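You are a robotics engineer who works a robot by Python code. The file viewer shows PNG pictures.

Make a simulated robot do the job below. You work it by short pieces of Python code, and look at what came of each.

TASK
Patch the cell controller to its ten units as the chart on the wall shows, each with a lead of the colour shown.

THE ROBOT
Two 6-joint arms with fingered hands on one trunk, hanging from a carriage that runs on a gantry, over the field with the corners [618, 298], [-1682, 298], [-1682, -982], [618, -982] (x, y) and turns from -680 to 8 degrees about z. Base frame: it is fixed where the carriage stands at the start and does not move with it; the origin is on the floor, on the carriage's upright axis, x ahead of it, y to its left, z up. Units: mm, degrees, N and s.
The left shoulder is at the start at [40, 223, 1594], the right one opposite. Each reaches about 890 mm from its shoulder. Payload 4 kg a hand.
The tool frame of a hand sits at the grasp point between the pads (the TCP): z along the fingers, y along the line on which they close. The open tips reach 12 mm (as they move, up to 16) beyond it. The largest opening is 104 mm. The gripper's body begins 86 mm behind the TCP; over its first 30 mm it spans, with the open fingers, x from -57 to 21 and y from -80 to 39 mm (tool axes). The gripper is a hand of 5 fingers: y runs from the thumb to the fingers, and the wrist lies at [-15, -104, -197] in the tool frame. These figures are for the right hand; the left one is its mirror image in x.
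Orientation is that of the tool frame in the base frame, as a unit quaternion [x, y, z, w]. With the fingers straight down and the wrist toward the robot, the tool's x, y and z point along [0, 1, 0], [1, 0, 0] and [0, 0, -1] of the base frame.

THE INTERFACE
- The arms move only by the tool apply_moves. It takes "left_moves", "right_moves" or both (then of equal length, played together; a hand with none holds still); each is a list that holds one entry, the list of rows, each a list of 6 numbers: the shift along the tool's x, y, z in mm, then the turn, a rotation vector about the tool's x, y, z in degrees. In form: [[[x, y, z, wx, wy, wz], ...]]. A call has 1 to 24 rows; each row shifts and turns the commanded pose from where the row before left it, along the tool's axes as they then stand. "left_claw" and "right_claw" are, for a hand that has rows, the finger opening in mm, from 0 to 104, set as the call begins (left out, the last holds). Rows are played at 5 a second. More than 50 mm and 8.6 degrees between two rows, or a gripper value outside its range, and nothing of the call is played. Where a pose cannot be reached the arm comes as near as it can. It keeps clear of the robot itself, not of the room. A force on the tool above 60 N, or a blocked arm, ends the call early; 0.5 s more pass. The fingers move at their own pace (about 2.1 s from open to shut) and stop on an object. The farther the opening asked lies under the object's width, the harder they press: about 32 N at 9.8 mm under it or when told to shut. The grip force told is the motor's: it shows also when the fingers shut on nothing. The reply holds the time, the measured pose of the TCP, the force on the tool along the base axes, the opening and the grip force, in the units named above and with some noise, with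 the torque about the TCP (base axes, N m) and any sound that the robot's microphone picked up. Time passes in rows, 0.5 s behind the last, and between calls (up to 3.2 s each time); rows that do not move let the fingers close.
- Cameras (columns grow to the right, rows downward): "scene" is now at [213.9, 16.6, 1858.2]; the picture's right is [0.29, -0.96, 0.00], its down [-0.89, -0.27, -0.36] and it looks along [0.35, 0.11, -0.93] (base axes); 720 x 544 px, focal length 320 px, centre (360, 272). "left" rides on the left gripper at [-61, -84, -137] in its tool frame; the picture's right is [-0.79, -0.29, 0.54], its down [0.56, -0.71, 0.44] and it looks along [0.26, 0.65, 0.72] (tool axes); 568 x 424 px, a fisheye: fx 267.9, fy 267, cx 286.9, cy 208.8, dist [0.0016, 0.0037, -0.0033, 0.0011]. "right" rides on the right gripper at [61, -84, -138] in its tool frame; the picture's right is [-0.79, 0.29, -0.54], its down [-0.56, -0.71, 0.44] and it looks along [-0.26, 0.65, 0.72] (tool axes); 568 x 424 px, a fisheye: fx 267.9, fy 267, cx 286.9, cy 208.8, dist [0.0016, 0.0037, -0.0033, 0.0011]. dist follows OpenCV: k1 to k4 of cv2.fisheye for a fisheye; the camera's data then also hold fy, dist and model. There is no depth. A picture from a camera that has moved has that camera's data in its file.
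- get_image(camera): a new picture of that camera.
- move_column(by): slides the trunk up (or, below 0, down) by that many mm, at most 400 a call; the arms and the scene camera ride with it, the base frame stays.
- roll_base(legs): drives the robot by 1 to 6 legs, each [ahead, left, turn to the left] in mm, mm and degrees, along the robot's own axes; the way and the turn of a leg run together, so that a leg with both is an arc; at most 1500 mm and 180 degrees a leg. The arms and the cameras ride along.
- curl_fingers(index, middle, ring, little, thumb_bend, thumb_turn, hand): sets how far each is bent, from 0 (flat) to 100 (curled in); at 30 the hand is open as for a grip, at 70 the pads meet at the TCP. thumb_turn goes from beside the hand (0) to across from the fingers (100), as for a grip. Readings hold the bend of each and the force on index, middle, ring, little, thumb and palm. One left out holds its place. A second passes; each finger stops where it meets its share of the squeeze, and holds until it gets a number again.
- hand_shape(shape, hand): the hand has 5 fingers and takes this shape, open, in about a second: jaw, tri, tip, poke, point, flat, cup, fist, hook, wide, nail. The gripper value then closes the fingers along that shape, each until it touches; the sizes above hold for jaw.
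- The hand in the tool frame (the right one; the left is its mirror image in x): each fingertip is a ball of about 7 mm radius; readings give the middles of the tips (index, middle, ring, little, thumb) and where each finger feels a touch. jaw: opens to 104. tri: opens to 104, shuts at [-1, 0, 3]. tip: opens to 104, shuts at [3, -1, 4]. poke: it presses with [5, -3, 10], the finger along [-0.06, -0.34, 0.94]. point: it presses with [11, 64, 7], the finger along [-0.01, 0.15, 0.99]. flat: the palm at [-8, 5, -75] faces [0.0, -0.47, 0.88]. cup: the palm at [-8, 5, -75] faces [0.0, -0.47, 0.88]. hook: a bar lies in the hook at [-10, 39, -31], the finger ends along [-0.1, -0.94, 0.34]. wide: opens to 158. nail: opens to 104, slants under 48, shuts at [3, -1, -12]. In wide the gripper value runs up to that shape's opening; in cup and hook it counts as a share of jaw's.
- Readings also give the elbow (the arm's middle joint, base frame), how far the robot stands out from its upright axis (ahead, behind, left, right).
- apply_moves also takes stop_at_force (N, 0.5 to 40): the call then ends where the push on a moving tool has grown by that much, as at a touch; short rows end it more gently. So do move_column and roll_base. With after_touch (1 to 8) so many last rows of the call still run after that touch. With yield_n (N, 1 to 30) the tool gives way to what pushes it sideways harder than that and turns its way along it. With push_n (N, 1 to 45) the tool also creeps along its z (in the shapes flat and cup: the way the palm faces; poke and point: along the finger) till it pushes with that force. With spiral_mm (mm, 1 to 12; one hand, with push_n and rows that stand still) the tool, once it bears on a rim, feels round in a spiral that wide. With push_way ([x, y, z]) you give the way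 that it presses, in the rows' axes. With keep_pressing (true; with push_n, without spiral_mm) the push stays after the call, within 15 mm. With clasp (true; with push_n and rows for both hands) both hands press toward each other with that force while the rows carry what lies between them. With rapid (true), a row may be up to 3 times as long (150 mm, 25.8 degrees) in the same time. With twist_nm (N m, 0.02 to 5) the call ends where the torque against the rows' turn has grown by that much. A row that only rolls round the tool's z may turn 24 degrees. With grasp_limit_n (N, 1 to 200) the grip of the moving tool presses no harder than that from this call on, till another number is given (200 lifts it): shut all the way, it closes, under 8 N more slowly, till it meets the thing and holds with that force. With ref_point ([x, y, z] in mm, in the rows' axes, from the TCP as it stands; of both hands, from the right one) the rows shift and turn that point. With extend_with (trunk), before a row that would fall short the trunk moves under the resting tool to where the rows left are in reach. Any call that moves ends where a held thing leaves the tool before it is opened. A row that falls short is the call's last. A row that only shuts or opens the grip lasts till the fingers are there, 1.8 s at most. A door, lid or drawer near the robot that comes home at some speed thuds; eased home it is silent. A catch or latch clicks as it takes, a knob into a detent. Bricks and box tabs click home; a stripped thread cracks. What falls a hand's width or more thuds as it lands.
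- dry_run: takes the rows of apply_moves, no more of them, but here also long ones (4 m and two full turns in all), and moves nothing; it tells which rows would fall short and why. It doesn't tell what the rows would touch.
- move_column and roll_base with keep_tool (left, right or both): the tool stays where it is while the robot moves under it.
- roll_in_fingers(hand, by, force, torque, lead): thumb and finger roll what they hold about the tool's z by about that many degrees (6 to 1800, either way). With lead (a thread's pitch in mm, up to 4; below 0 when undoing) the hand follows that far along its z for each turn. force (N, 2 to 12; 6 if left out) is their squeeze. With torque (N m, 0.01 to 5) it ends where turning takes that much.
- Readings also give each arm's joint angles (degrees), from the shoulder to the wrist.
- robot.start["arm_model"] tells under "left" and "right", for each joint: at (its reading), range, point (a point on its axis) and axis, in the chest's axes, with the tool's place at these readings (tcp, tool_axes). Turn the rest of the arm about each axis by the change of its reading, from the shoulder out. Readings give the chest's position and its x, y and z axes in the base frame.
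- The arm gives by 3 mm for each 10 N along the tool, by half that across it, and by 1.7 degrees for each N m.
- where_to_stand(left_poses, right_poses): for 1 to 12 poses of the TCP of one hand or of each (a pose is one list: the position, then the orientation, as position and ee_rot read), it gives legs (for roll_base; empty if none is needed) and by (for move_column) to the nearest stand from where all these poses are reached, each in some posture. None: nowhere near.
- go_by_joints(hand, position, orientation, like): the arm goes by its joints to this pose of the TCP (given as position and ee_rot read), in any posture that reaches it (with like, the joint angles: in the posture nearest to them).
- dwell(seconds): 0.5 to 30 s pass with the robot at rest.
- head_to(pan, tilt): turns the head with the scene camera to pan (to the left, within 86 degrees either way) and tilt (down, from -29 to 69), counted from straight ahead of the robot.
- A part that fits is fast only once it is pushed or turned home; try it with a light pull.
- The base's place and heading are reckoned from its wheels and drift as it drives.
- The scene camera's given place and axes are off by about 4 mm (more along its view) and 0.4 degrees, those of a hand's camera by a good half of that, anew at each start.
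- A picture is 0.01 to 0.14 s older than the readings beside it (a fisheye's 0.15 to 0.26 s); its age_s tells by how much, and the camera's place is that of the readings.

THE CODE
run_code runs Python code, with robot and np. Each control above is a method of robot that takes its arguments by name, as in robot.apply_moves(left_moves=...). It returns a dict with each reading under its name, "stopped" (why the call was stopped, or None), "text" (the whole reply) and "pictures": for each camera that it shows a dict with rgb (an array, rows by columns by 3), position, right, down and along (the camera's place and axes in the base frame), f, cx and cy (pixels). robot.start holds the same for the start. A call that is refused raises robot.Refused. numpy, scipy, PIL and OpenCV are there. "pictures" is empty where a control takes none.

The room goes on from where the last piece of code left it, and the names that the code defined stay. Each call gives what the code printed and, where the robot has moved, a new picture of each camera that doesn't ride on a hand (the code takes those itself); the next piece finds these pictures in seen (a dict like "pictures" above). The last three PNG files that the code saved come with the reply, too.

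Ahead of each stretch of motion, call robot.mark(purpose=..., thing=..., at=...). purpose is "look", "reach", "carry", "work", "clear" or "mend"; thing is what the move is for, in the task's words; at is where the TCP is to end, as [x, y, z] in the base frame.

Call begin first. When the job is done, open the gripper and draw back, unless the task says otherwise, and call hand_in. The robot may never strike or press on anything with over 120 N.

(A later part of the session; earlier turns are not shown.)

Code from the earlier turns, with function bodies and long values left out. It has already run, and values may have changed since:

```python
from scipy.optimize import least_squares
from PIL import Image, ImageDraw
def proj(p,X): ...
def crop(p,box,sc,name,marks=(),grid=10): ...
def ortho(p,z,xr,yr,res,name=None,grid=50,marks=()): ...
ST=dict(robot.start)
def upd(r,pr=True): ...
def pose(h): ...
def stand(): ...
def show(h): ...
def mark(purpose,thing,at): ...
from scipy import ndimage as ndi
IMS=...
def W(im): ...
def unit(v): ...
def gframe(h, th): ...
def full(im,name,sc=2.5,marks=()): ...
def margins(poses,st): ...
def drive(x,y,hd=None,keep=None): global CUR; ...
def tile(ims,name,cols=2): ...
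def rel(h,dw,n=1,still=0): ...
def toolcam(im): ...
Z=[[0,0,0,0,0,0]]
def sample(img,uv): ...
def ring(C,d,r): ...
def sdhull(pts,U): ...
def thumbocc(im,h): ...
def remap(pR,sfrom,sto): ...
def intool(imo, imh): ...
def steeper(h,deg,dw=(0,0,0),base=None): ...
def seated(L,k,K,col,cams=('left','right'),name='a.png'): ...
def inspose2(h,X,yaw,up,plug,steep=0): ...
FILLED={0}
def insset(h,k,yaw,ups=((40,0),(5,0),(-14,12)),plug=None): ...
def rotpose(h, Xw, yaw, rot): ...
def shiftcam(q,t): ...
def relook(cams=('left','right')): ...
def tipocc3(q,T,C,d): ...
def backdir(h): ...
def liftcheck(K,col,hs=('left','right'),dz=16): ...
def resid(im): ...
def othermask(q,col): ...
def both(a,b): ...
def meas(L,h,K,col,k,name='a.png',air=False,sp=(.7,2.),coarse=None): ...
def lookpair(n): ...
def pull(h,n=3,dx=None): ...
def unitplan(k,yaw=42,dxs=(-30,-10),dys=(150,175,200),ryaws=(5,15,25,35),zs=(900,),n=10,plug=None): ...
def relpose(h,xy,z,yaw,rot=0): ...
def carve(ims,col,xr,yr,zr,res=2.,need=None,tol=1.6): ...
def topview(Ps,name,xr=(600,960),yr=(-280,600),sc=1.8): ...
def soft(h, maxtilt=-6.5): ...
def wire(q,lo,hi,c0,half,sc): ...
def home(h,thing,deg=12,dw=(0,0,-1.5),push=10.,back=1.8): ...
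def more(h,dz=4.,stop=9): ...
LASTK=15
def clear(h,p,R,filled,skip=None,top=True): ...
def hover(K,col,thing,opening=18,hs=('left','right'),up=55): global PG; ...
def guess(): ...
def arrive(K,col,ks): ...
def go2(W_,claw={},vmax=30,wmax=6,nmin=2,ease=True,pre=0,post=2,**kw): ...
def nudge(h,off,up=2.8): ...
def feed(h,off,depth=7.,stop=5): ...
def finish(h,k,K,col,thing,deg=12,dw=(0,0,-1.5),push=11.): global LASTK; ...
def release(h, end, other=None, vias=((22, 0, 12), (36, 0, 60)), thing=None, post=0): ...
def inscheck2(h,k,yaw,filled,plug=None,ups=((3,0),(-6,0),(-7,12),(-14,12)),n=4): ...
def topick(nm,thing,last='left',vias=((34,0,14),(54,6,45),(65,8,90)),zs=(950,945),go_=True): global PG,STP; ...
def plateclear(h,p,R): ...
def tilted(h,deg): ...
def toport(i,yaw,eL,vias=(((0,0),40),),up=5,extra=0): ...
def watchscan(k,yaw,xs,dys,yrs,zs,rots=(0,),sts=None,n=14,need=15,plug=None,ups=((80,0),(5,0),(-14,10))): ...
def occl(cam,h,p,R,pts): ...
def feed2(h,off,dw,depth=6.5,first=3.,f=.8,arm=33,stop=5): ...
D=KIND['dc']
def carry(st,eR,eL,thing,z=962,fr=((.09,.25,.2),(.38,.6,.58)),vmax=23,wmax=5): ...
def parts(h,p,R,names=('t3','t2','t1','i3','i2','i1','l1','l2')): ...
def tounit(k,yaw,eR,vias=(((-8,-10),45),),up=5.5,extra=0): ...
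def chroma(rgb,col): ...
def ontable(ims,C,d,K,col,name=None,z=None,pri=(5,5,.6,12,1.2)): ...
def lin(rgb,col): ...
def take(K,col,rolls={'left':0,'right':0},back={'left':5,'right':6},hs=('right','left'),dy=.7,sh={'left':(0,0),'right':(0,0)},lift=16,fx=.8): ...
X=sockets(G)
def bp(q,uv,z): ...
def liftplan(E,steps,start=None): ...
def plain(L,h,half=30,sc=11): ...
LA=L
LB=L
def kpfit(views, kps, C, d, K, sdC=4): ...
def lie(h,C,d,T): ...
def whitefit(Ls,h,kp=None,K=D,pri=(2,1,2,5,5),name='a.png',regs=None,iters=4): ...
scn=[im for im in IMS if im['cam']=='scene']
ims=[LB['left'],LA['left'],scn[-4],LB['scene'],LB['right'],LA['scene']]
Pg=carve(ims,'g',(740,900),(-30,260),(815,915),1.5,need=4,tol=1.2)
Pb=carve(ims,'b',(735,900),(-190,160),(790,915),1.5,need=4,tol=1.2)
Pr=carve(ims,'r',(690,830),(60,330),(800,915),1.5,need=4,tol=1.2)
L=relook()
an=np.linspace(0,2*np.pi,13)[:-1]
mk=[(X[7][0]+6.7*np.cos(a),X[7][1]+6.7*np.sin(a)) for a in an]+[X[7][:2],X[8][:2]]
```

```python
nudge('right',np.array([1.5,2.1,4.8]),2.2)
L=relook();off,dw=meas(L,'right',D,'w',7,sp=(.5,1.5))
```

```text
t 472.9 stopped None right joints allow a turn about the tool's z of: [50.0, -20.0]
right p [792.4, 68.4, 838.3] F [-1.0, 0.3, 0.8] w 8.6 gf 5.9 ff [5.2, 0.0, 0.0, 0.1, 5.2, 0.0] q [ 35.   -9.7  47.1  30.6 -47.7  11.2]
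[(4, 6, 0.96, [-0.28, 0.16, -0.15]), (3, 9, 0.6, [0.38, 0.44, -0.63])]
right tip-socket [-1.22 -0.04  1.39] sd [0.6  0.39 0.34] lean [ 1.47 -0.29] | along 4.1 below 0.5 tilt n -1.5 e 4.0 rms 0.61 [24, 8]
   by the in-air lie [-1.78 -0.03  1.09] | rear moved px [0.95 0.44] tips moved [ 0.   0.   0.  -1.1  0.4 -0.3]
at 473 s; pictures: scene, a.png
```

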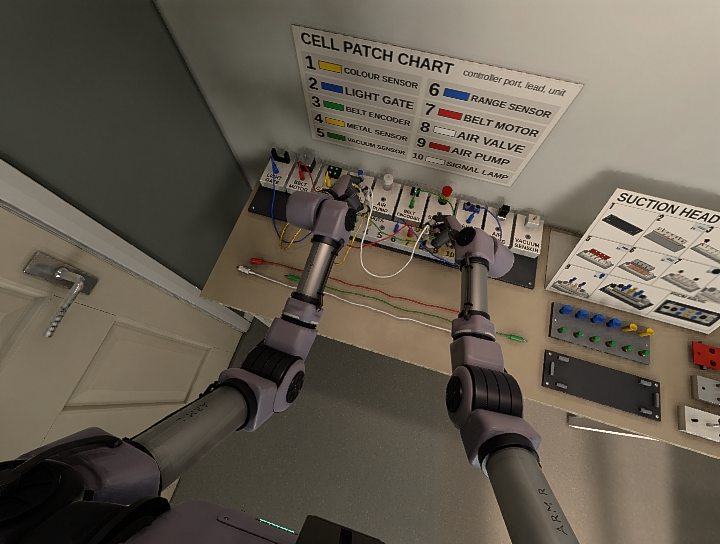

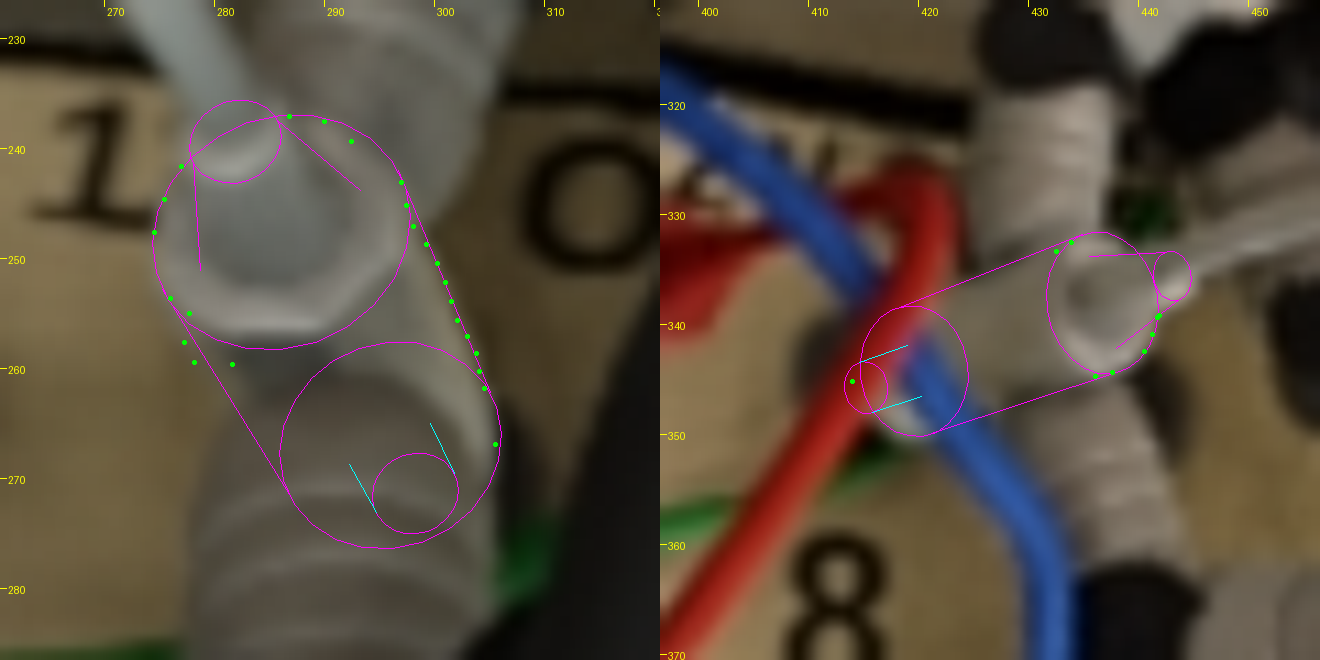

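```python
mark('work','white plug into port 8',pose('right')[0]+[1,0,-11])
r=feed('right',np.array([-1.2,0,1.4]),depth=5.2)
L=relook();off,dw=meas(L,'right',D,'w',7,sp=(1.2,3))
```

```text
t 474.5 stopped None right joints allow a turn about the tool's z of: [50.0, -20.0]
right p [793.4, 68.4, 836.0] F [0.1, -0.6, 1.6] w 8.4 gf 5.8 ff [5.1, 0.0, 0.0, 0.1, 5.4, 0.0] q [ 35.9  -9.5  44.8  31.6 -46.5  10.1]
went 2.3 of 6.6
[(4, 6, 0.9, [-0.22, -0.05, -0.3]), (3, 9, 0.3, [0.35, -0.85, 0.56])]
right tip-socket [-0.24 -0.7  -1.78] sd [0.47 0.37 0.44] lean [-1.85 -0.19] | along 4.0 below 0.1 tilt n -1.1 e 0.6 rms 0.89 [25, 15]
   by the in-air lie [ 0.82 -0.67 -2.62] | rear moved px [ 1.4  -0.13] tips moved [ 0.   0.   0.  -0.1 -0.5 -0.4]
at 475 s; pictures: scene, a.png
```

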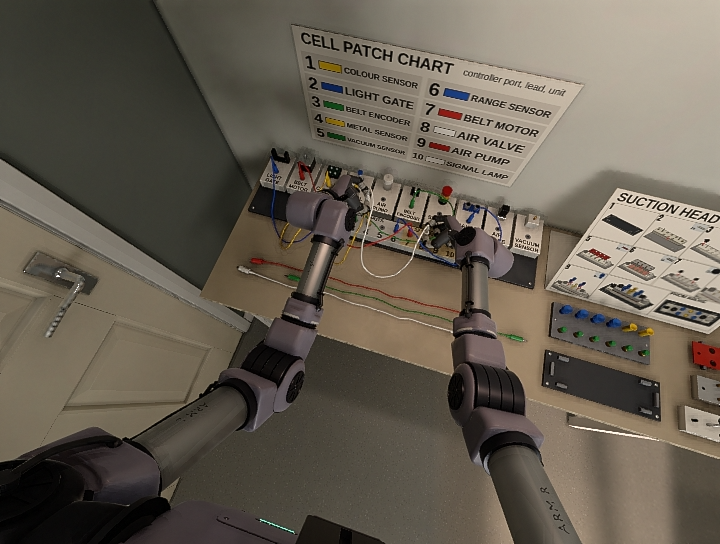

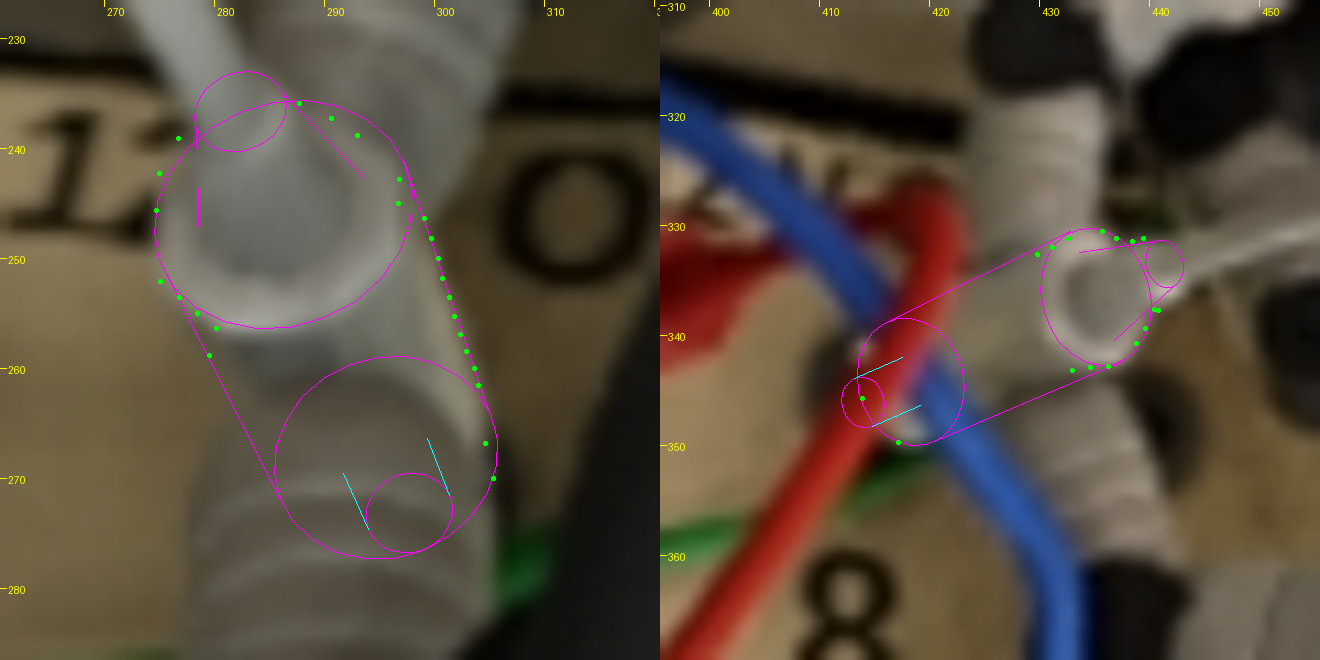

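```python
r=go2({'right':[steeper('right',5.5,(-.2,0,-3))]},wmax=3,ease=False,post=1);show('right')
L=relook();off,dw=meas(L,'right',D,'w',7,sp=(1.5,5))
```

```text
chk right rows 2 err 0.0 margin 5.3 dq 5 minq6 46 [ 35.08 -11.42  46.29  22.57 -46.1   13.09]
t 475.6 stopped None right joints allow a turn about the tool's z of: [50.0, -20.0]
right p [793.8, 67.1, 832.4] F [1.0, 0.8, 3.4] w 9.3 gf 11.8 ff [10.6, 0.0, 0.0, 0.0, 10.3, 0.0] q [ 35.3 -11.4  45.9  22.4 -46.2  13.4]
[(4, 5, 1.14, [-0.33, -0.1, -0.19]), (2, 11, 0.47, [0.39, 0.26, 0.64])]
right tip-socket [ 0.83  0.   -3.7 ] sd [0.75 0.36 0.46] lean [-0.08 -0.47] | along 3.1 below 0.8 tilt n 4.0 e 2.7 rms 0.79 [24, 16]
   by the in-air lie [ 0.59 -2.91 -4.98] | rear moved px [ 4.36 -0.74] tips moved [ 0.   0.   0.  -1.   1.1 -0.6]
at 476 s; pictures: scene, a.png
```

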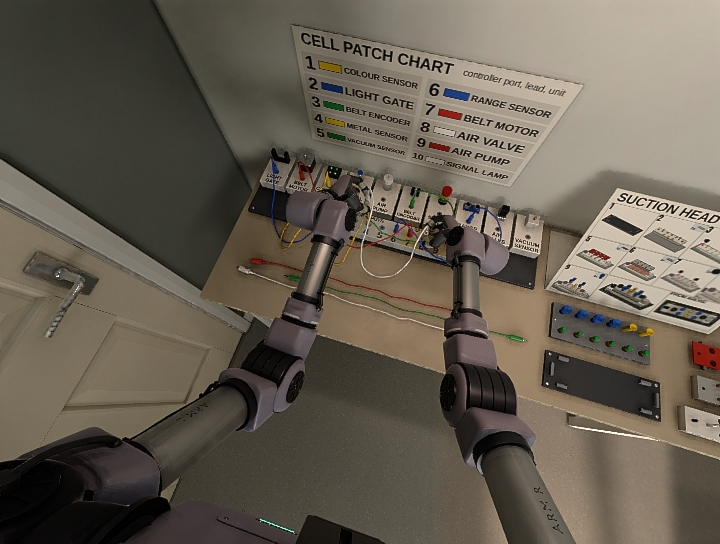

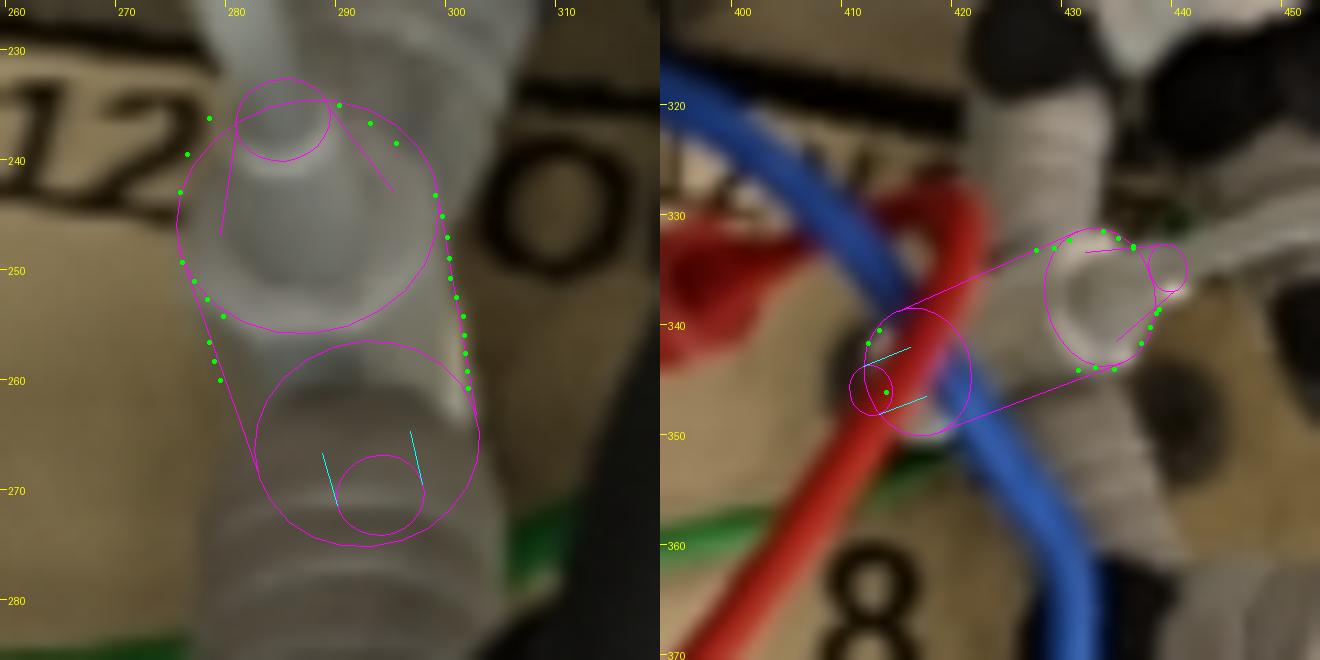

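```python
def finish2(h,k,K,col,thing,push=12.,back=1.8,lat=(0,0),stop=16):
    global LASTK
    z0=pose(h)[0][2];u=pose(h)[1]@gframe(h,46)[2];u[2]=0;u=unit(u);F=np.array(ST[h+'_force']);l=np.clip(.15*F*[1,1,0],-.6,.6)+[*lat,0]
    r=upd(robot.apply_moves(**{h+'_moves':[Z*1+rel(h,l+np.array([0,0,-push*.4]),3)+rel(h,-back*u+np.array([0,0,-push*.6]),4)],h+'_claw':0},grasp_limit_n=20,stop_at_force=stop));sn='snap' in r['text']
    show(h);print('went %.1f'%(z0-pose(h)[0][2]),'SNAP' if sn else 'no snap')
    if not sn and ST[h+'_force'][2]<15: sn=more(h,3.5)
    if sn:
        mark('work','light pull on the '+thing.replace(' into ',' in '),pose(h)[0]+[0,0,2]);pull(h);FILLED.add(k);LASTK=k
    L=relook();seated(L,k,K,col);return sn,L
p,R=pose('right');print(clear('right',p+[0,0,-6],R,FILLED)[:3])
sn,L=finish2('right',7,D,'w','white plug into port 8',12.5)
print(sn,FILLED)
```

```text
[('ctrl', (2.9, 'l1')), ('units', (17.7, 'i2')), ('plug6', (26.7, 'i3'))]
t 477.7 stopped None right joints allow a turn about the tool's z of: [40.0, -20.0] | heard: snap
right p [796.1, 67.1, 825.3] F [-4.5, 0.1, 17.2] w 9.3 gf 19.9 ff [19.1, 0.0, 0.1, 0.1, 24.8, 0.0] q [ 36.4 -11.1  42.7  23.9 -44.   11.8]
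went 7.1 SNAP
t 479.0 stopped None right joints allow a turn about the tool's z of: [50.0, -30.0]
right p [790.8, 66.9, 830.9] F [2.6, 1.2, -2.6] w 5.5 gf 12.7 ff [13.7, 0.1, 0.0, 0.0, 11.6, 0.0] q [ 34.9 -11.4  46.1  22.5 -46.2  13.2]
pull: rose 5.6 mean [2.51, 1.12, -3.89]
[(5, 6, 0.75, [-0.23, -0.05, -0.35]), (2, 9, 0.39, [-0.08, -0.22, 0.37])]
front face - socket [-0.4  -0.16 -0.17] lean [ 4.07 -0.45] rms 1.13 [35, 21]
True {0, 1, 2, 3, 5, 6, 7, 10, 11, 12, 13, 15, 17}
at 479 s; pictures: scene, a.png
```

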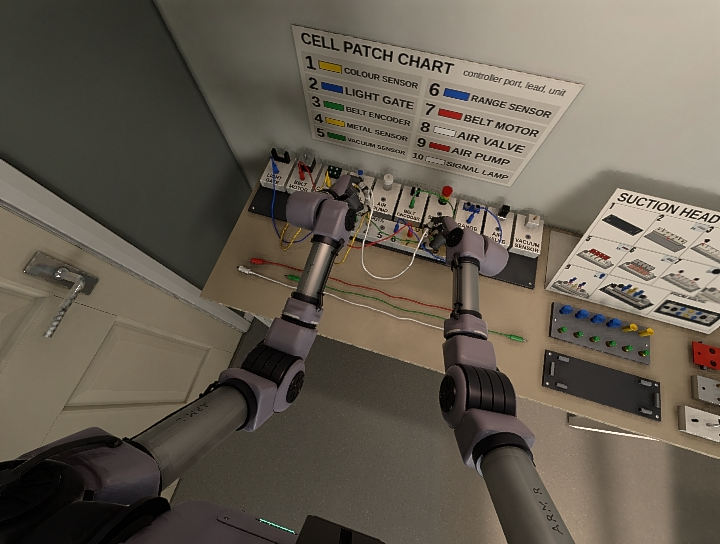

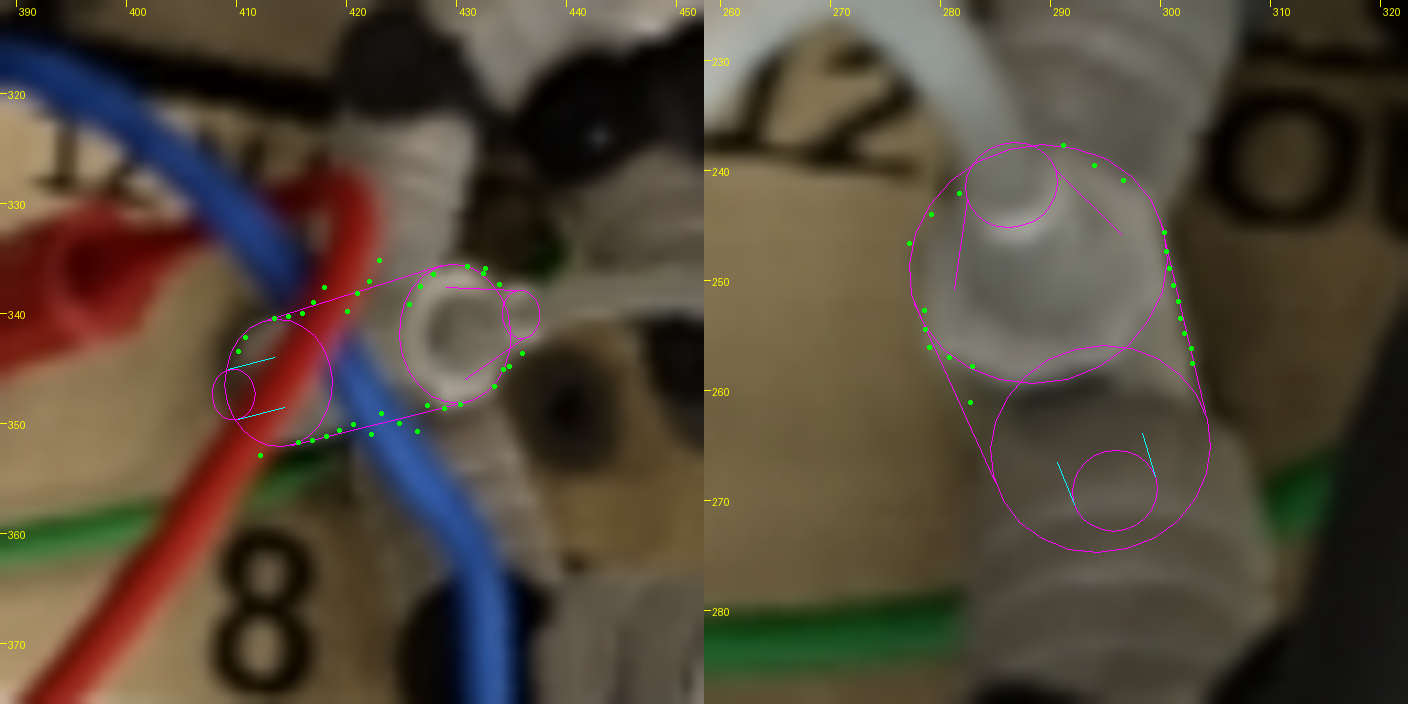

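```python
pl=tilted('left',1)
for yaw in(36,42,48,54): print(yaw,inscheck2('left',18,yaw,FILLED,pl,((3,0),(-4,0),(-9.5,6)),5))
st=(190,-325,stand()[2],0)
print(margins(insset('left',18,46,((80,0),(5,0),(-9.5,6)),pl),st))
eR=relpose('right',(574,-32),955,23);eL=relpose('left',(600,178),950,25)
print(clear('right',*remap(eR,stand(),st),FILLED)[:2])
r=release('right',eR,eL,vias=((16,0,6),(28,16,32),(36,26,82)),thing='white plug in port 8',post=1)
show('left');show('right')
if not r['stopped']:
    mark('carry','white plug to the air valve',inspose2('left',X[18],46,5,pl)[0])
    r=drive(st[0],st[1],0)
    L=relook(('left','right','scene'));LC=L
    tile(plain(L,'left'),'a.png');tile([crop(L[c]['p'],(0,0,568,424),1.7,None,grid=50) for c in('left','right')],'b.png')
    crop(L['scene']['p'],(130,120,450,320),5,'c.png',grid=20)
```

```text
36 [('orn18', (1.9, 'i2')), ('units', (5.8, 'l1')), ('plug17', (9.8, 'r1')), ('orn17', (16.6, 'i1')), ('ctrl', (35.4, 'p3'))]
42 [('orn18', (4.8, 'i2')), ('units', (5.8, 'l1')), ('orn17', (14.3, 'i1')), ('plug17', (16.9, 'r1')), ('ctrl', (32.0, 'l1'))]
48 [('units', (5.8, 'l1')), ('orn18', (7.8, 'i2')), ('orn17', (13.3, 'i1')), ('plug17', (22.3, 'm1')), ('ctrl', (30.6, 'l1'))]
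54 [('units', (5.8, 'l1')), ('orn18', (10.8, 'i2')), ('orn17', (13.9, 'i1')), ('plug17', (22.5, 'i1')), ('ctrl', (31.7, 'l1'))]
[5.02 7.03 6.73]
[('card', (33.9, 'l1')), ('trays', (124.9, 't2'))]
 clear right ('ctrl', (10.5, 'l1'), 1)
 clear left ('plug1', (61.8, 'l1'), 1)
 chk right rows 11 err 0.0 margin 2.1 dq 8 minq6 48 [ 23.96 -11.32  84.08  30.76 -79.65   7.99]
 chk left rows 11 err 0.0 margin 3.6 dq 2 minq6 54 [ 12.17  -6.61  95.87   4.51 -59.18  49.4 ]
t 482.6 stopped None left joints allow a turn about the tool's z of: [200.0, -130.0] | right joints allow a turn about the tool's z of: [0.0, -70.0]
left p [741.7, 270.9, 937.2] F [-0.2, -0.1, -0.8] w 9.6 gf 5.7 ff [4.4, 0.0, 0.0, 0.0, 4.4, 0.1] q [ 11.7  -7.   96.1   3.9 -58.8  49.2]
right p [713.2, 75.5, 945.6] F [-0.4, 0.1, 0.0] w 22.9 gf 0.0 ff [0.0, 0.1, 0.0, 0.1, 0.1, 0.1] q [ 24.  -11.6  84.4  30.4 -79.9   8.1]
t 485.5 stopped None 
stand [ 188.1  -324.7  1355.4    -0.06]
[(2, 2, 0.11, [-0.21, -0.05, 0.08]), (5, 3, 0.82, [0.18, 0.21, 0.02]), (5, 0, 0.4, [0.03, -0.04, -0.02])]
at 486 s; pictures: scene, a.png, b.png, c.png
```

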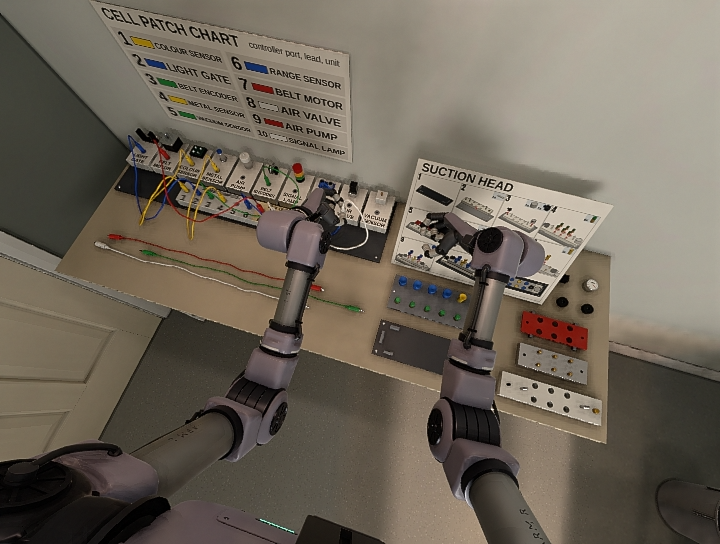

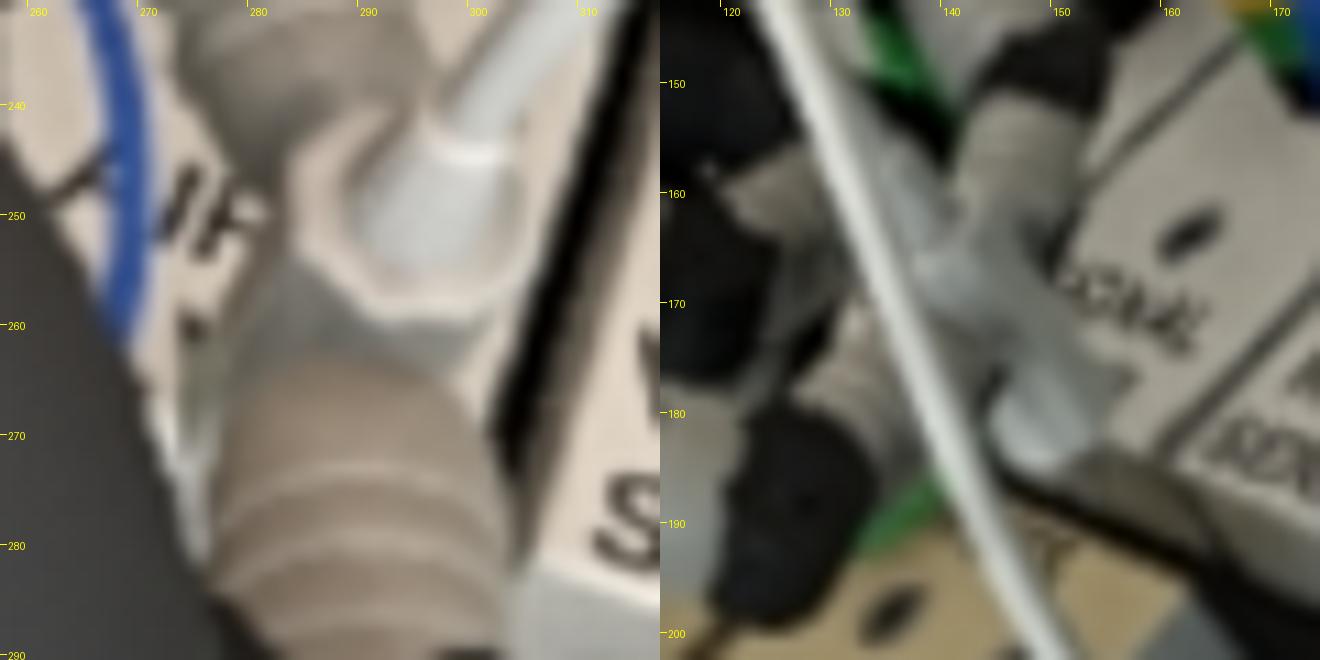

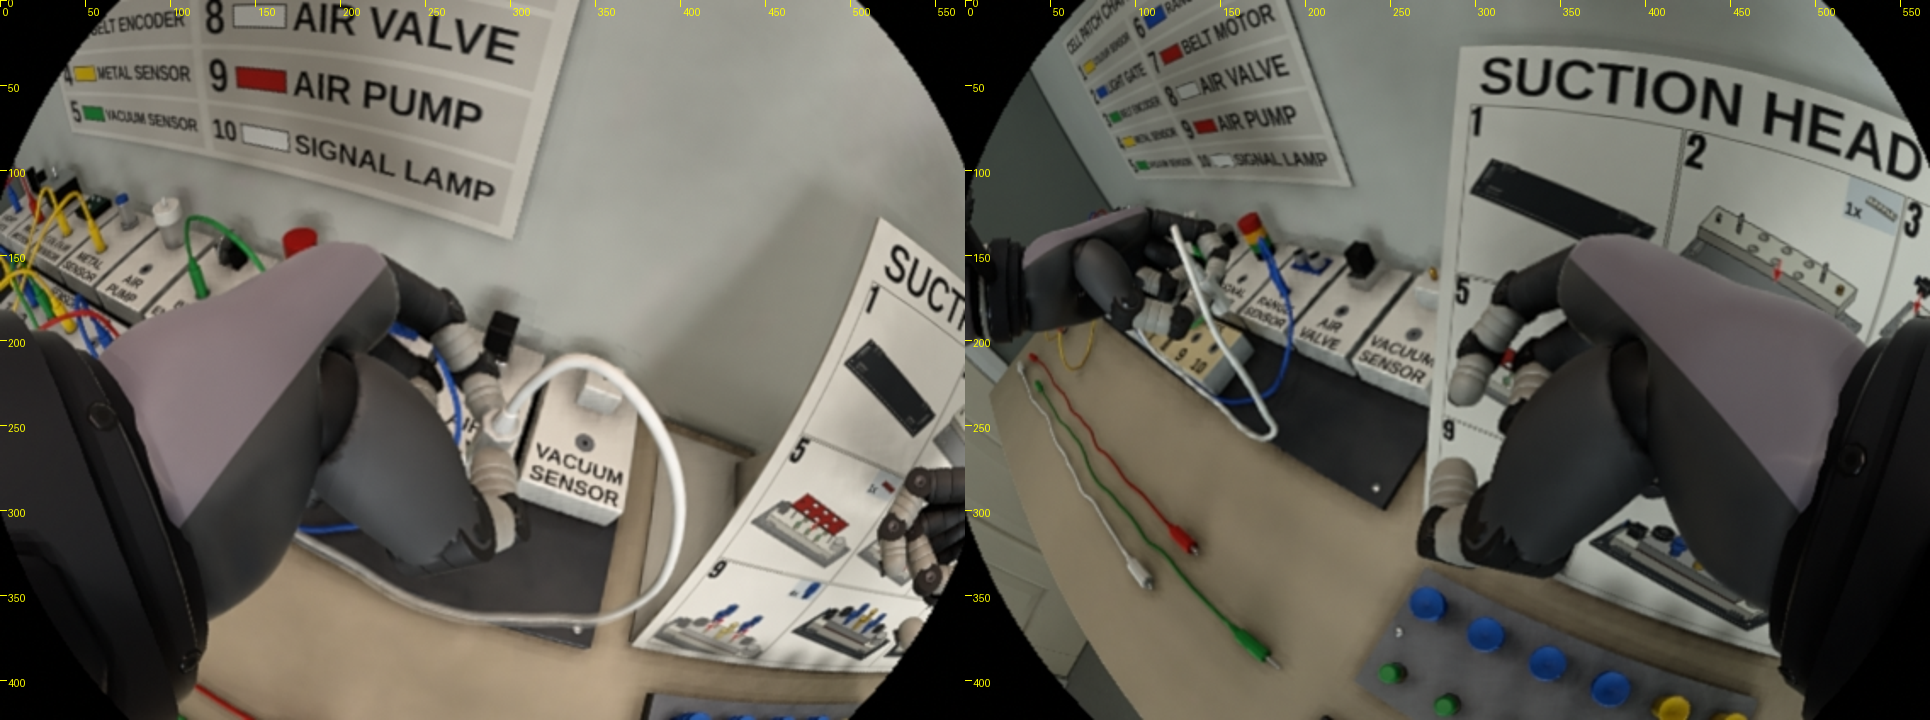

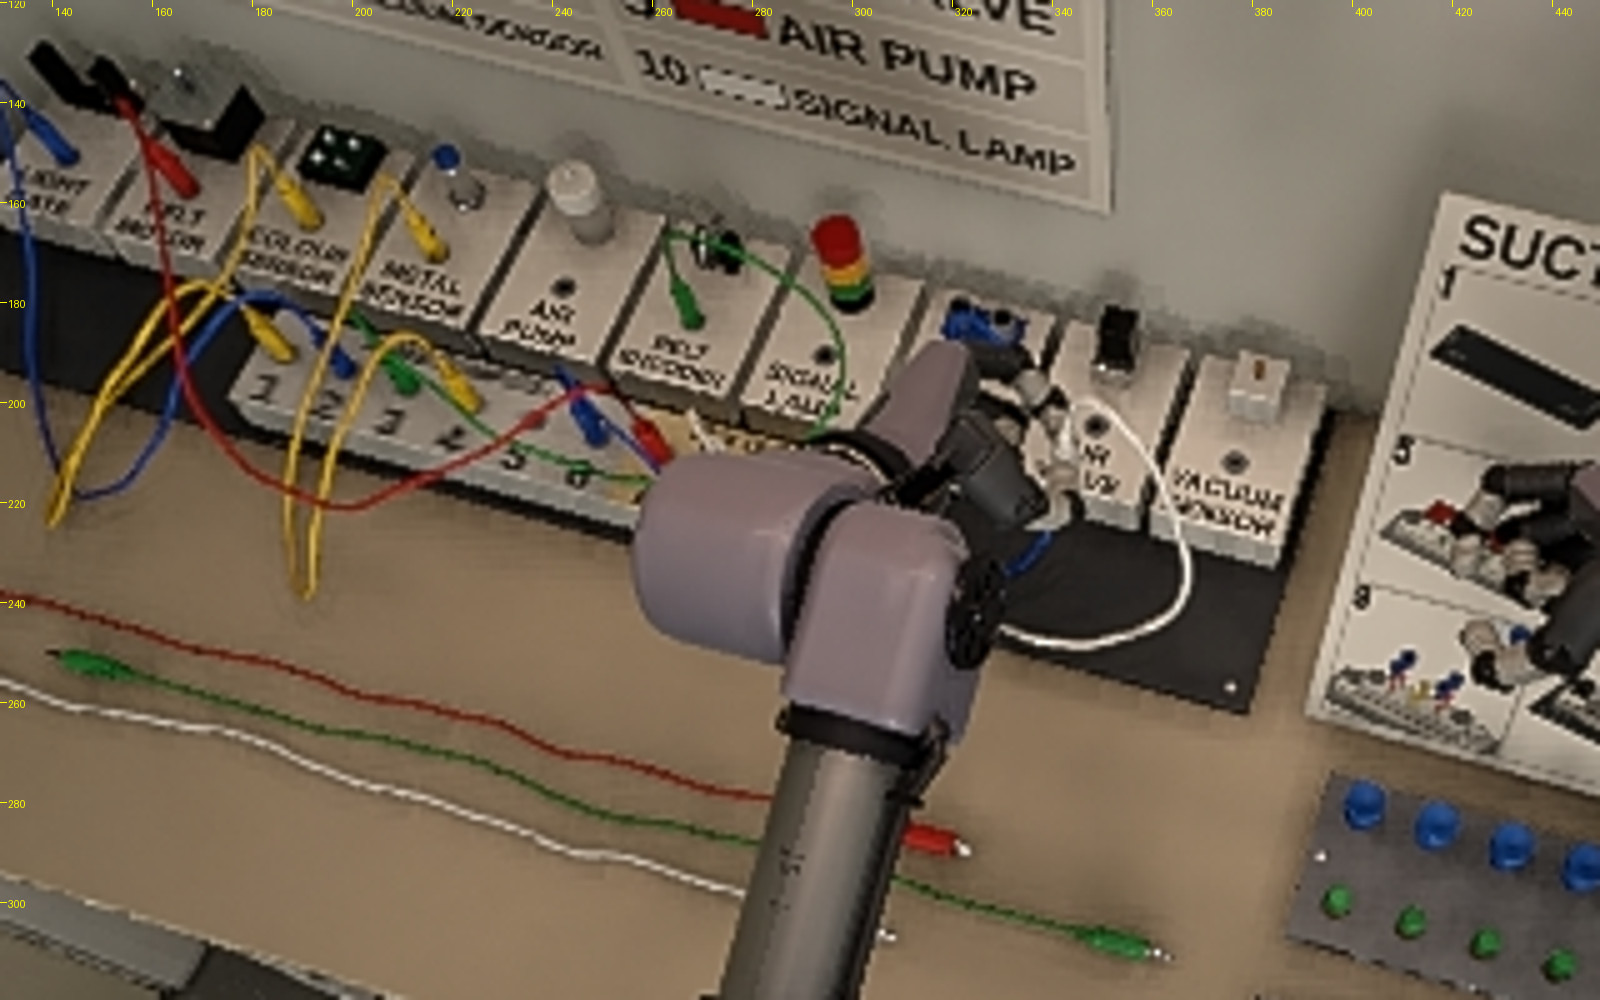

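```python
F=whitefit([LC],'left',[[(-15,295,250),(-25,301.2,242)],[(-15,140,166),(15,150.5,180)]],name='b.png')
ims=[LC['right'],LC['left'],scn[-4],scn[-5],LA['scene'],LA['right']]
Pb=carve(ims,'b',(760,910),(-190,-30),(790,930),1.5,need=3,tol=1.2)
Pb2=carve([LC['right'],scn[-5]],'b',(760,910),(-190,-30),(790,930),1.5,tol=1.2)
topview([(Pb,(60,100,200)),(Pb2,(160,220,255))],'a.png',xr=(720,940),yr=(-260,60),sc=2.6)
for yaw in(42,): parts('left',*inspose2('left',X[18],yaw,3,tilted('left',1)),names=('t3','t2','t1','i3','i2','i1','m1','m2','r1','l1','l2'))
```

```text
kp rms 1.12
 keypoints: along 7.3 below 1.0 eoff 1.6 tilt n -9.5 e 5.0 [19.9   7.08  7.14]
left along 5.4 below 1.1 eoff 0.5 tilt n -5.8 e 6.7 tip [17.16  6.09  7.54] sd [0.29 0.42 0.42] rms 1.05 [22, 29] [[0.0, -0.0, -0.0, 0.0], [-0.1, 0.2, 0.1, 0.5]]
t3 [ 879. -137.  854.] [ 864. -151.  858.] r 9.0
t2 [ 864. -151.  858.] [ 839. -136.  888.] r 11.0
t1 [ 839. -136.  888.] [ 834. -103.  917.] r 15.0
i3 [ 895. -124.  852.] [ 906. -109.  852.] r 7.5
i2 [ 906. -109.  852.] [910. -86. 862.] r 8.5
i1 [910. -86. 862.] [886. -68. 891.] r 10.0
m1 [882. -97. 853.] [872. -65. 874.] r 9.5
m2 [ 869. -112.  858.] [882. -97. 853.] r 8.5
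r1 [868. -88. 844.] [858. -57. 863.] r 9.5
l1 [854. -79. 836.] [844. -48. 853.] r 9.5
l2 [841. -94. 842.] [854. -79. 836.] r 8.5
at 486 s; pictures: b.png, a.png
```

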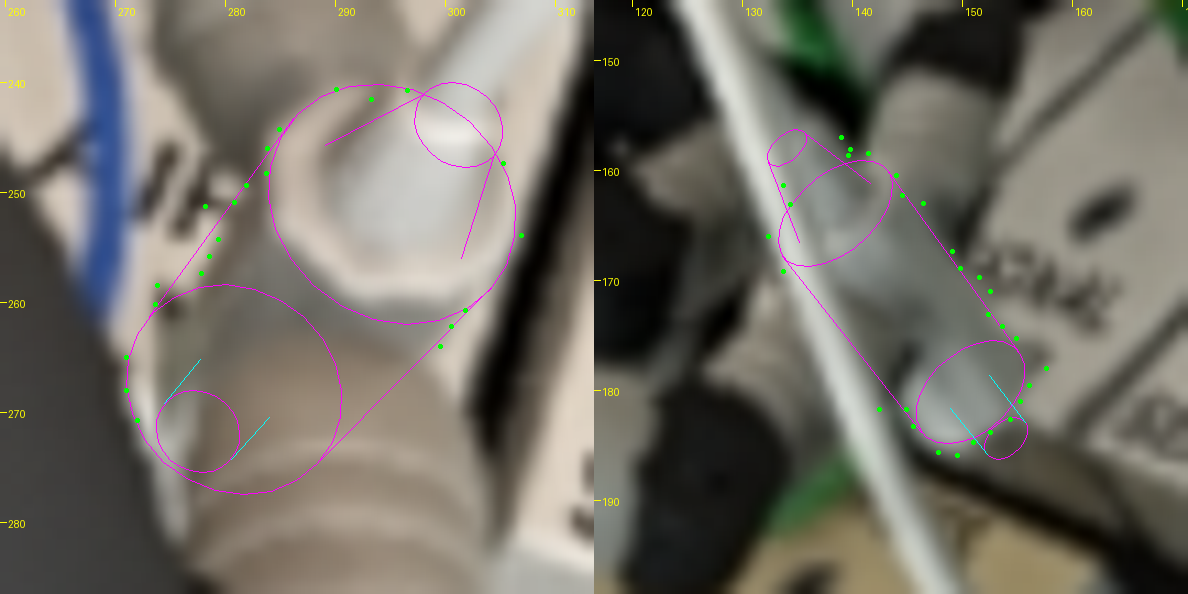

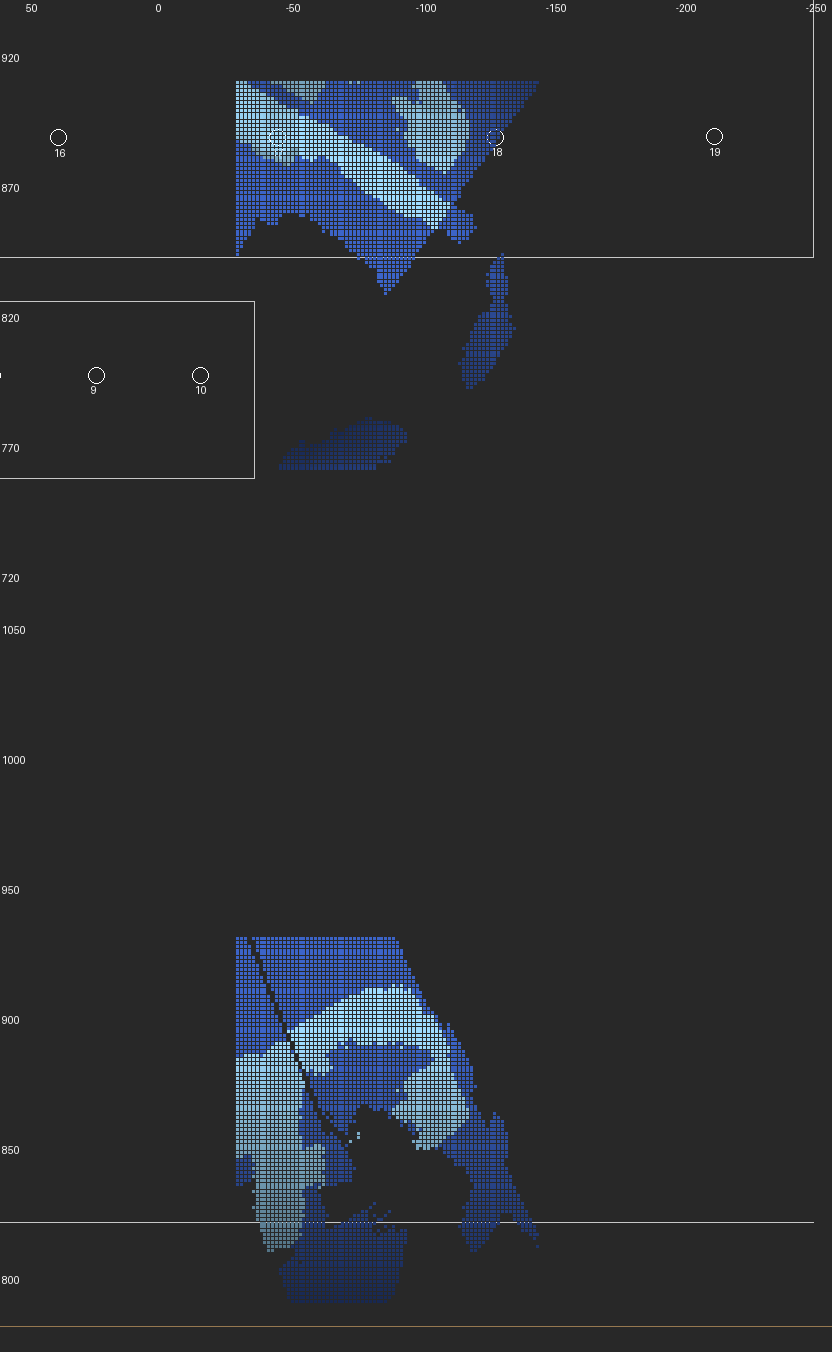

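```python
def octsamples(q,C,d,u,roll,g):
    # returns points along the plug's edges in plug coordinates (s, radius, angle), their tangents, and a class
    w=np.cross(d,u);v=q['position']-C;S=[];h=15
    ang=roll+np.arange(8)*np.pi/4;nrm=[np.cos(a+np.pi/8)*u+np.sin(a+np.pi/8)*w for a in ang]
    fv=[(v-n*g['Rb']*np.cos(np.pi/8))@n>0 for n in nrm];rear=(v+h*d)@(-d)>0
    cor=lambda j:g['Rb']*np.array([np.cos(j*np.pi/4),np.sin(j*np.pi/4)])
    for j in range(8):
        a,b=cor(j),cor(j+1)
        for f in(.22,.5,.78):
            P=a+f*(b-a)
            if rear or fv[j]: S.append((-h,*P,0,*unit(b-a),0))
            if fv[j]: S.append((h,*P,0,*unit(b-a),1))
        if fv[j] or fv[j-1]:
            for s in np.arange(-12.5,13,2.5): S.append((s,*a,1,0,0,2 if fv[j]!=fv[j-1] else 3))
    a0=np.arctan2(v@w,v@u)-roll
    for t in np.radians(np.arange(-75,76,25)):
        c=np.array([np.cos(a0+t),np.sin(a0+t)]);tg=(-c[1],c[0])
        S.append((-h,*(g['r1']*c),0,*tg,4));S.append((-h-g['Lr'],*(g['r2']*c),0,*tg,5))
    for sg in(1,-1):
        c=np.array([np.cos(a0+sg*np.pi/2),np.sin(a0+sg*np.pi/2)])
        for f in(.3,.55,.8): S.append((-h-f*g['Lr'],*((g['r1']+f*(g['r2']-g['r1']))*c),*unit([-g['Lr'],*((g['r2']-g['r1'])*c)]),6))
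    return np.array(S)
def octpts(S,C,d,u,roll):
    w=np.cross(d,u);u2=np.cos(roll)*u+np.sin(roll)*w;w2=np.cross(d,u2);B=np.array([d,u2,w2]);return C+S[:,:3]@B,S[:,3:6]@B
GEO=dict(Rb=7.05,r1=4.6,r2=3.0,Lr=10.)
def octedges(q,C,d,u,roll,g,oc,win):
    S=octsamples(q,C,d,u,roll,g);P,T=octpts(S,C,d,u,roll);U=proj(q,P);t=proj(q,P+.3*T)-U;t/=np.linalg.norm(t,axis=1)[:,None]+1e-9;N=np.c_[-t[:,1],t[:,0]]
    cone=proj(q,np.r_[ring(C-15*d,d,g['r1']),ring(C-(15+g['Lr'])*d,d,g['r2'])]);cab=proj(q,np.r_[ring(C-25*d,d,2.2),ring(C-40*d,d,3.)])
    ok=np.where(S[:,6]<4,(sdhull(cone,U)>1.2)&(sdhull(cab,U)>1.2),True)
    if oc is not None: ok&=~(oc(U)&(S[:,0]>-14))
    A=q['rgb'].astype(np.float32);ts=np.arange(-3,3.01,.25);E=U.copy();Wt=np.zeros(len(S))
    for i in np.where(ok)[0]:
        pr=np.mean([sample(A,U[i]+ts[:,None]*N[i]+s*t[i]) for s in(-.6,0,.6)],0);gm=np.linalg.norm(ndi.gaussian_filter1d(np.gradient(pr,.25,axis=0),1.2,axis=0),axis=1)/1.7
        j=np.argmax(gm*np.exp(-.5*(ts/win)**2))
        while 0<j<len(ts)-1 and (gm[j+1]>gm[j] or gm[j-1]>gm[j]): j+=1 if gm[j+1]>gm[j] else -1
        if 1<j<len(ts)-2 and gm[j]>2.5 and abs(ts[j])<1.8*win:
            E[i]=U[i]+N[i]*(ts[j]+.125*(gm[j-1]-gm[j+1])/(gm[j-1]-2*gm[j]+gm[j+1]-1e-9));Wt[i]=min(1,gm[j]/12)*(1,.7,.8,1,.6,.8,.7)[int(S[i,6])]
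    m=Wt>0;return S[m],E[m],N[m],Wt[m]
def octfit(views,C,d,e,roll,occ,reg,pri=(1.5,1,1,5,5,10),g=None,wins=(1.3,1.1,.9,.8),geo=False,extra=None):
    g=dict(g or GEO);C0=np.array(C,float);d0=unit(d);u0=unit(e-np.dot(e,d0)*d0);w0=np.cross(d0,u0);Bm=np.c_[d0,u0,w0];n=len(views)
    def par(x):
        dd=unit(d0+np.radians(x[3])*u0+np.radians(x[4])*w0);return C0+Bm@x[:3],dd,unit(u0-(u0@dd)*dd),roll+np.radians(x[5])
    x=np.zeros(6+3*n+4);Pr=np.r_[pri,np.repeat(reg,3),np.array([.4,.5,.5,1.])*(1 if geo else .01)];cam=lambda x,i:shiftcam(views[i],x[6+3*i:9+3*i])
    for win in wins:
        Dd=[octedges(cam(x,i),*par(x),g,occ[i],win) for i in range(n)]
        def f(x):
            r=[x/Pr];pp=par(x)
            for i,(S,E,N,Wt) in enumerate(Dd):
                if not len(S): continue
                S=S.copy();c=S[:,6];gx=x[-4:];fr=(-15-S[:,0])/g['Lr'];rr=np.linalg.norm(S[:,1:3],axis=1)
                S[:,1:3]*=(1+np.where(c<4,gx[0]/g['Rb'],(gx[1]*(1-fr)+gx[2]*fr)/rr))[:,None];S[:,0]-=np.where(c>4,fr*gx[3],0)
                a=((proj(cam(x,i),octpts(S,*pp)[0])-E)*N).sum(1)/.35;r.append(Wt*a/(1+(a/1.3)**2)**.4)
            if extra: r.append(extra(pp[0],pp[1]))
            return np.concatenate(r)
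        sol=least_squares(f,x,x_scale=Pr.clip(.1,3),jac=lambda x:np.stack([(f(x+1e-2*v)-f(x-1e-2*v))/2e-2 for v in np.eye(len(x))],1),max_nfev=10);x=sol.x
    Cv=np.linalg.inv(sol.jac.T@sol.jac)[:5,:5];A=np.c_[Bm,np.radians(24.5)*u0,np.radians(24.5)*w0];C,d,u,ro=par(x)
    sc=sum((Wt*np.exp(-.5*((((proj(cam(x,i),octpts(S,C,d,u,ro)[0])-E)*N).sum(1))/.45)**2)).sum() for i,(S,E,N,Wt) in enumerate(Dd) if len(S))
    return dict(C=C,d=d,u=u,roll=ro,E=[k[1] for k in Dd],cams=[cam(x,i) for i in range(n)],sd=np.sqrt(np.diag(A@Cv@A.T)),score=sc,geo=x[-4:],nu=x[6:-4].reshape(n,3),g=g)
def octdraw(F,i,half=26,sc=12):
    q=F['cams'][i];c=proj(q,F['C']);x0,y0=int(c[0]-half),int(c[1]-half);im=crop(q,(x0,y0,x0+2*half,y0+2*half),sc,None);dr=ImageDraw.Draw(im);f=lambda U:(np.array(U)-[x0,y0]+.5)*sc
    S=octsamples(q,F['C'],F['d'],F['u'],F['roll'],F['g']);P,T=octpts(S,F['C'],F['d'],F['u'],F['roll'])
    for a,b in zip(f(proj(q,P-.6*T)),f(proj(q,P+.6*T))): dr.line([tuple(a),tuple(b)],fill=(255,0,255))
    dr.line([tuple(p) for p in f(proj(q,ring(F['C']+23.5*F['d'],F['d'],2.75)))],fill=(0,255,255))
    for p in f(F['E'][i]) if len(F['E'][i]) else []: dr.ellipse([p[0]-2,p[1]-2,p[0]+2,p[1]+2],fill=(0,255,0))
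    return im
h='left';c_,a_,e_=gframe(h,46);n_=np.cross(a_,e_);n_=n_ if n_[2]>0 else -n_
d=unit(a_+n_*np.tan(np.radians(-1.8))+e_*np.tan(np.radians(1.4)));C=np.array([16.83,2.82,9.8])-24.5*d;T=LB[h]['tips'][h][[0,4]]
vs=[toolcam(LA[h]),toolcam(LB[h]),intool(LA['right'],LA[h]),intool(LB['right'],LB[h])];oc=[thumbocc(LA[h],h),thumbocc(LB[h],h),tipocc3(vs[2],T,C,d),tipocc3(vs[3],T,C,d)]
Fs=[octfit(vs,C,d,e_,np.radians(r0),oc,[.05,.05,.7,.4],geo=True) for r0 in(0,11,22.5,34)]
for F in Fs: print(round(F['score'],1),np.degrees(F['roll']).round(1),lie(h,F['C'],F['d'],T),F['C']+24.5*F['d'],F['sd'],F['geo'])
F=max(Fs,key=lambda F:F['score']);tile([octdraw(F,i) for i in range(4)],'a.png')
```

```text
111.4 17.1 along 5.6 below 1.7 eoff 0.8 tilt n -1.2 e 1.5 [15.97  2.86  9.96] [0.23 0.31 0.33] [ 0.22 -0.22 -0.14  0.05]
140.6 25.9 along 5.8 below 1.6 eoff 0.9 tilt n -1.4 e 1.9 [16.15  3.22  9.98] [0.19 0.28 0.32] [ 0.04 -0.17 -0.15  0.3 ]
149.2 29.0 along 5.9 below 1.6 eoff 1.0 tilt n -1.5 e 1.7 [16.27  3.31 10.05] [0.19 0.27 0.32] [ 0.06 -0.24 -0.14 -0.  ]
150.7 29.3 along 6.0 below 1.6 eoff 1.0 tilt n -1.5 e 1.7 [16.26  3.3  10.1 ] [0.19 0.27 0.32] [ 0.06 -0.24 -0.14 -0.02]
at 486 s; pictures: a.png
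```

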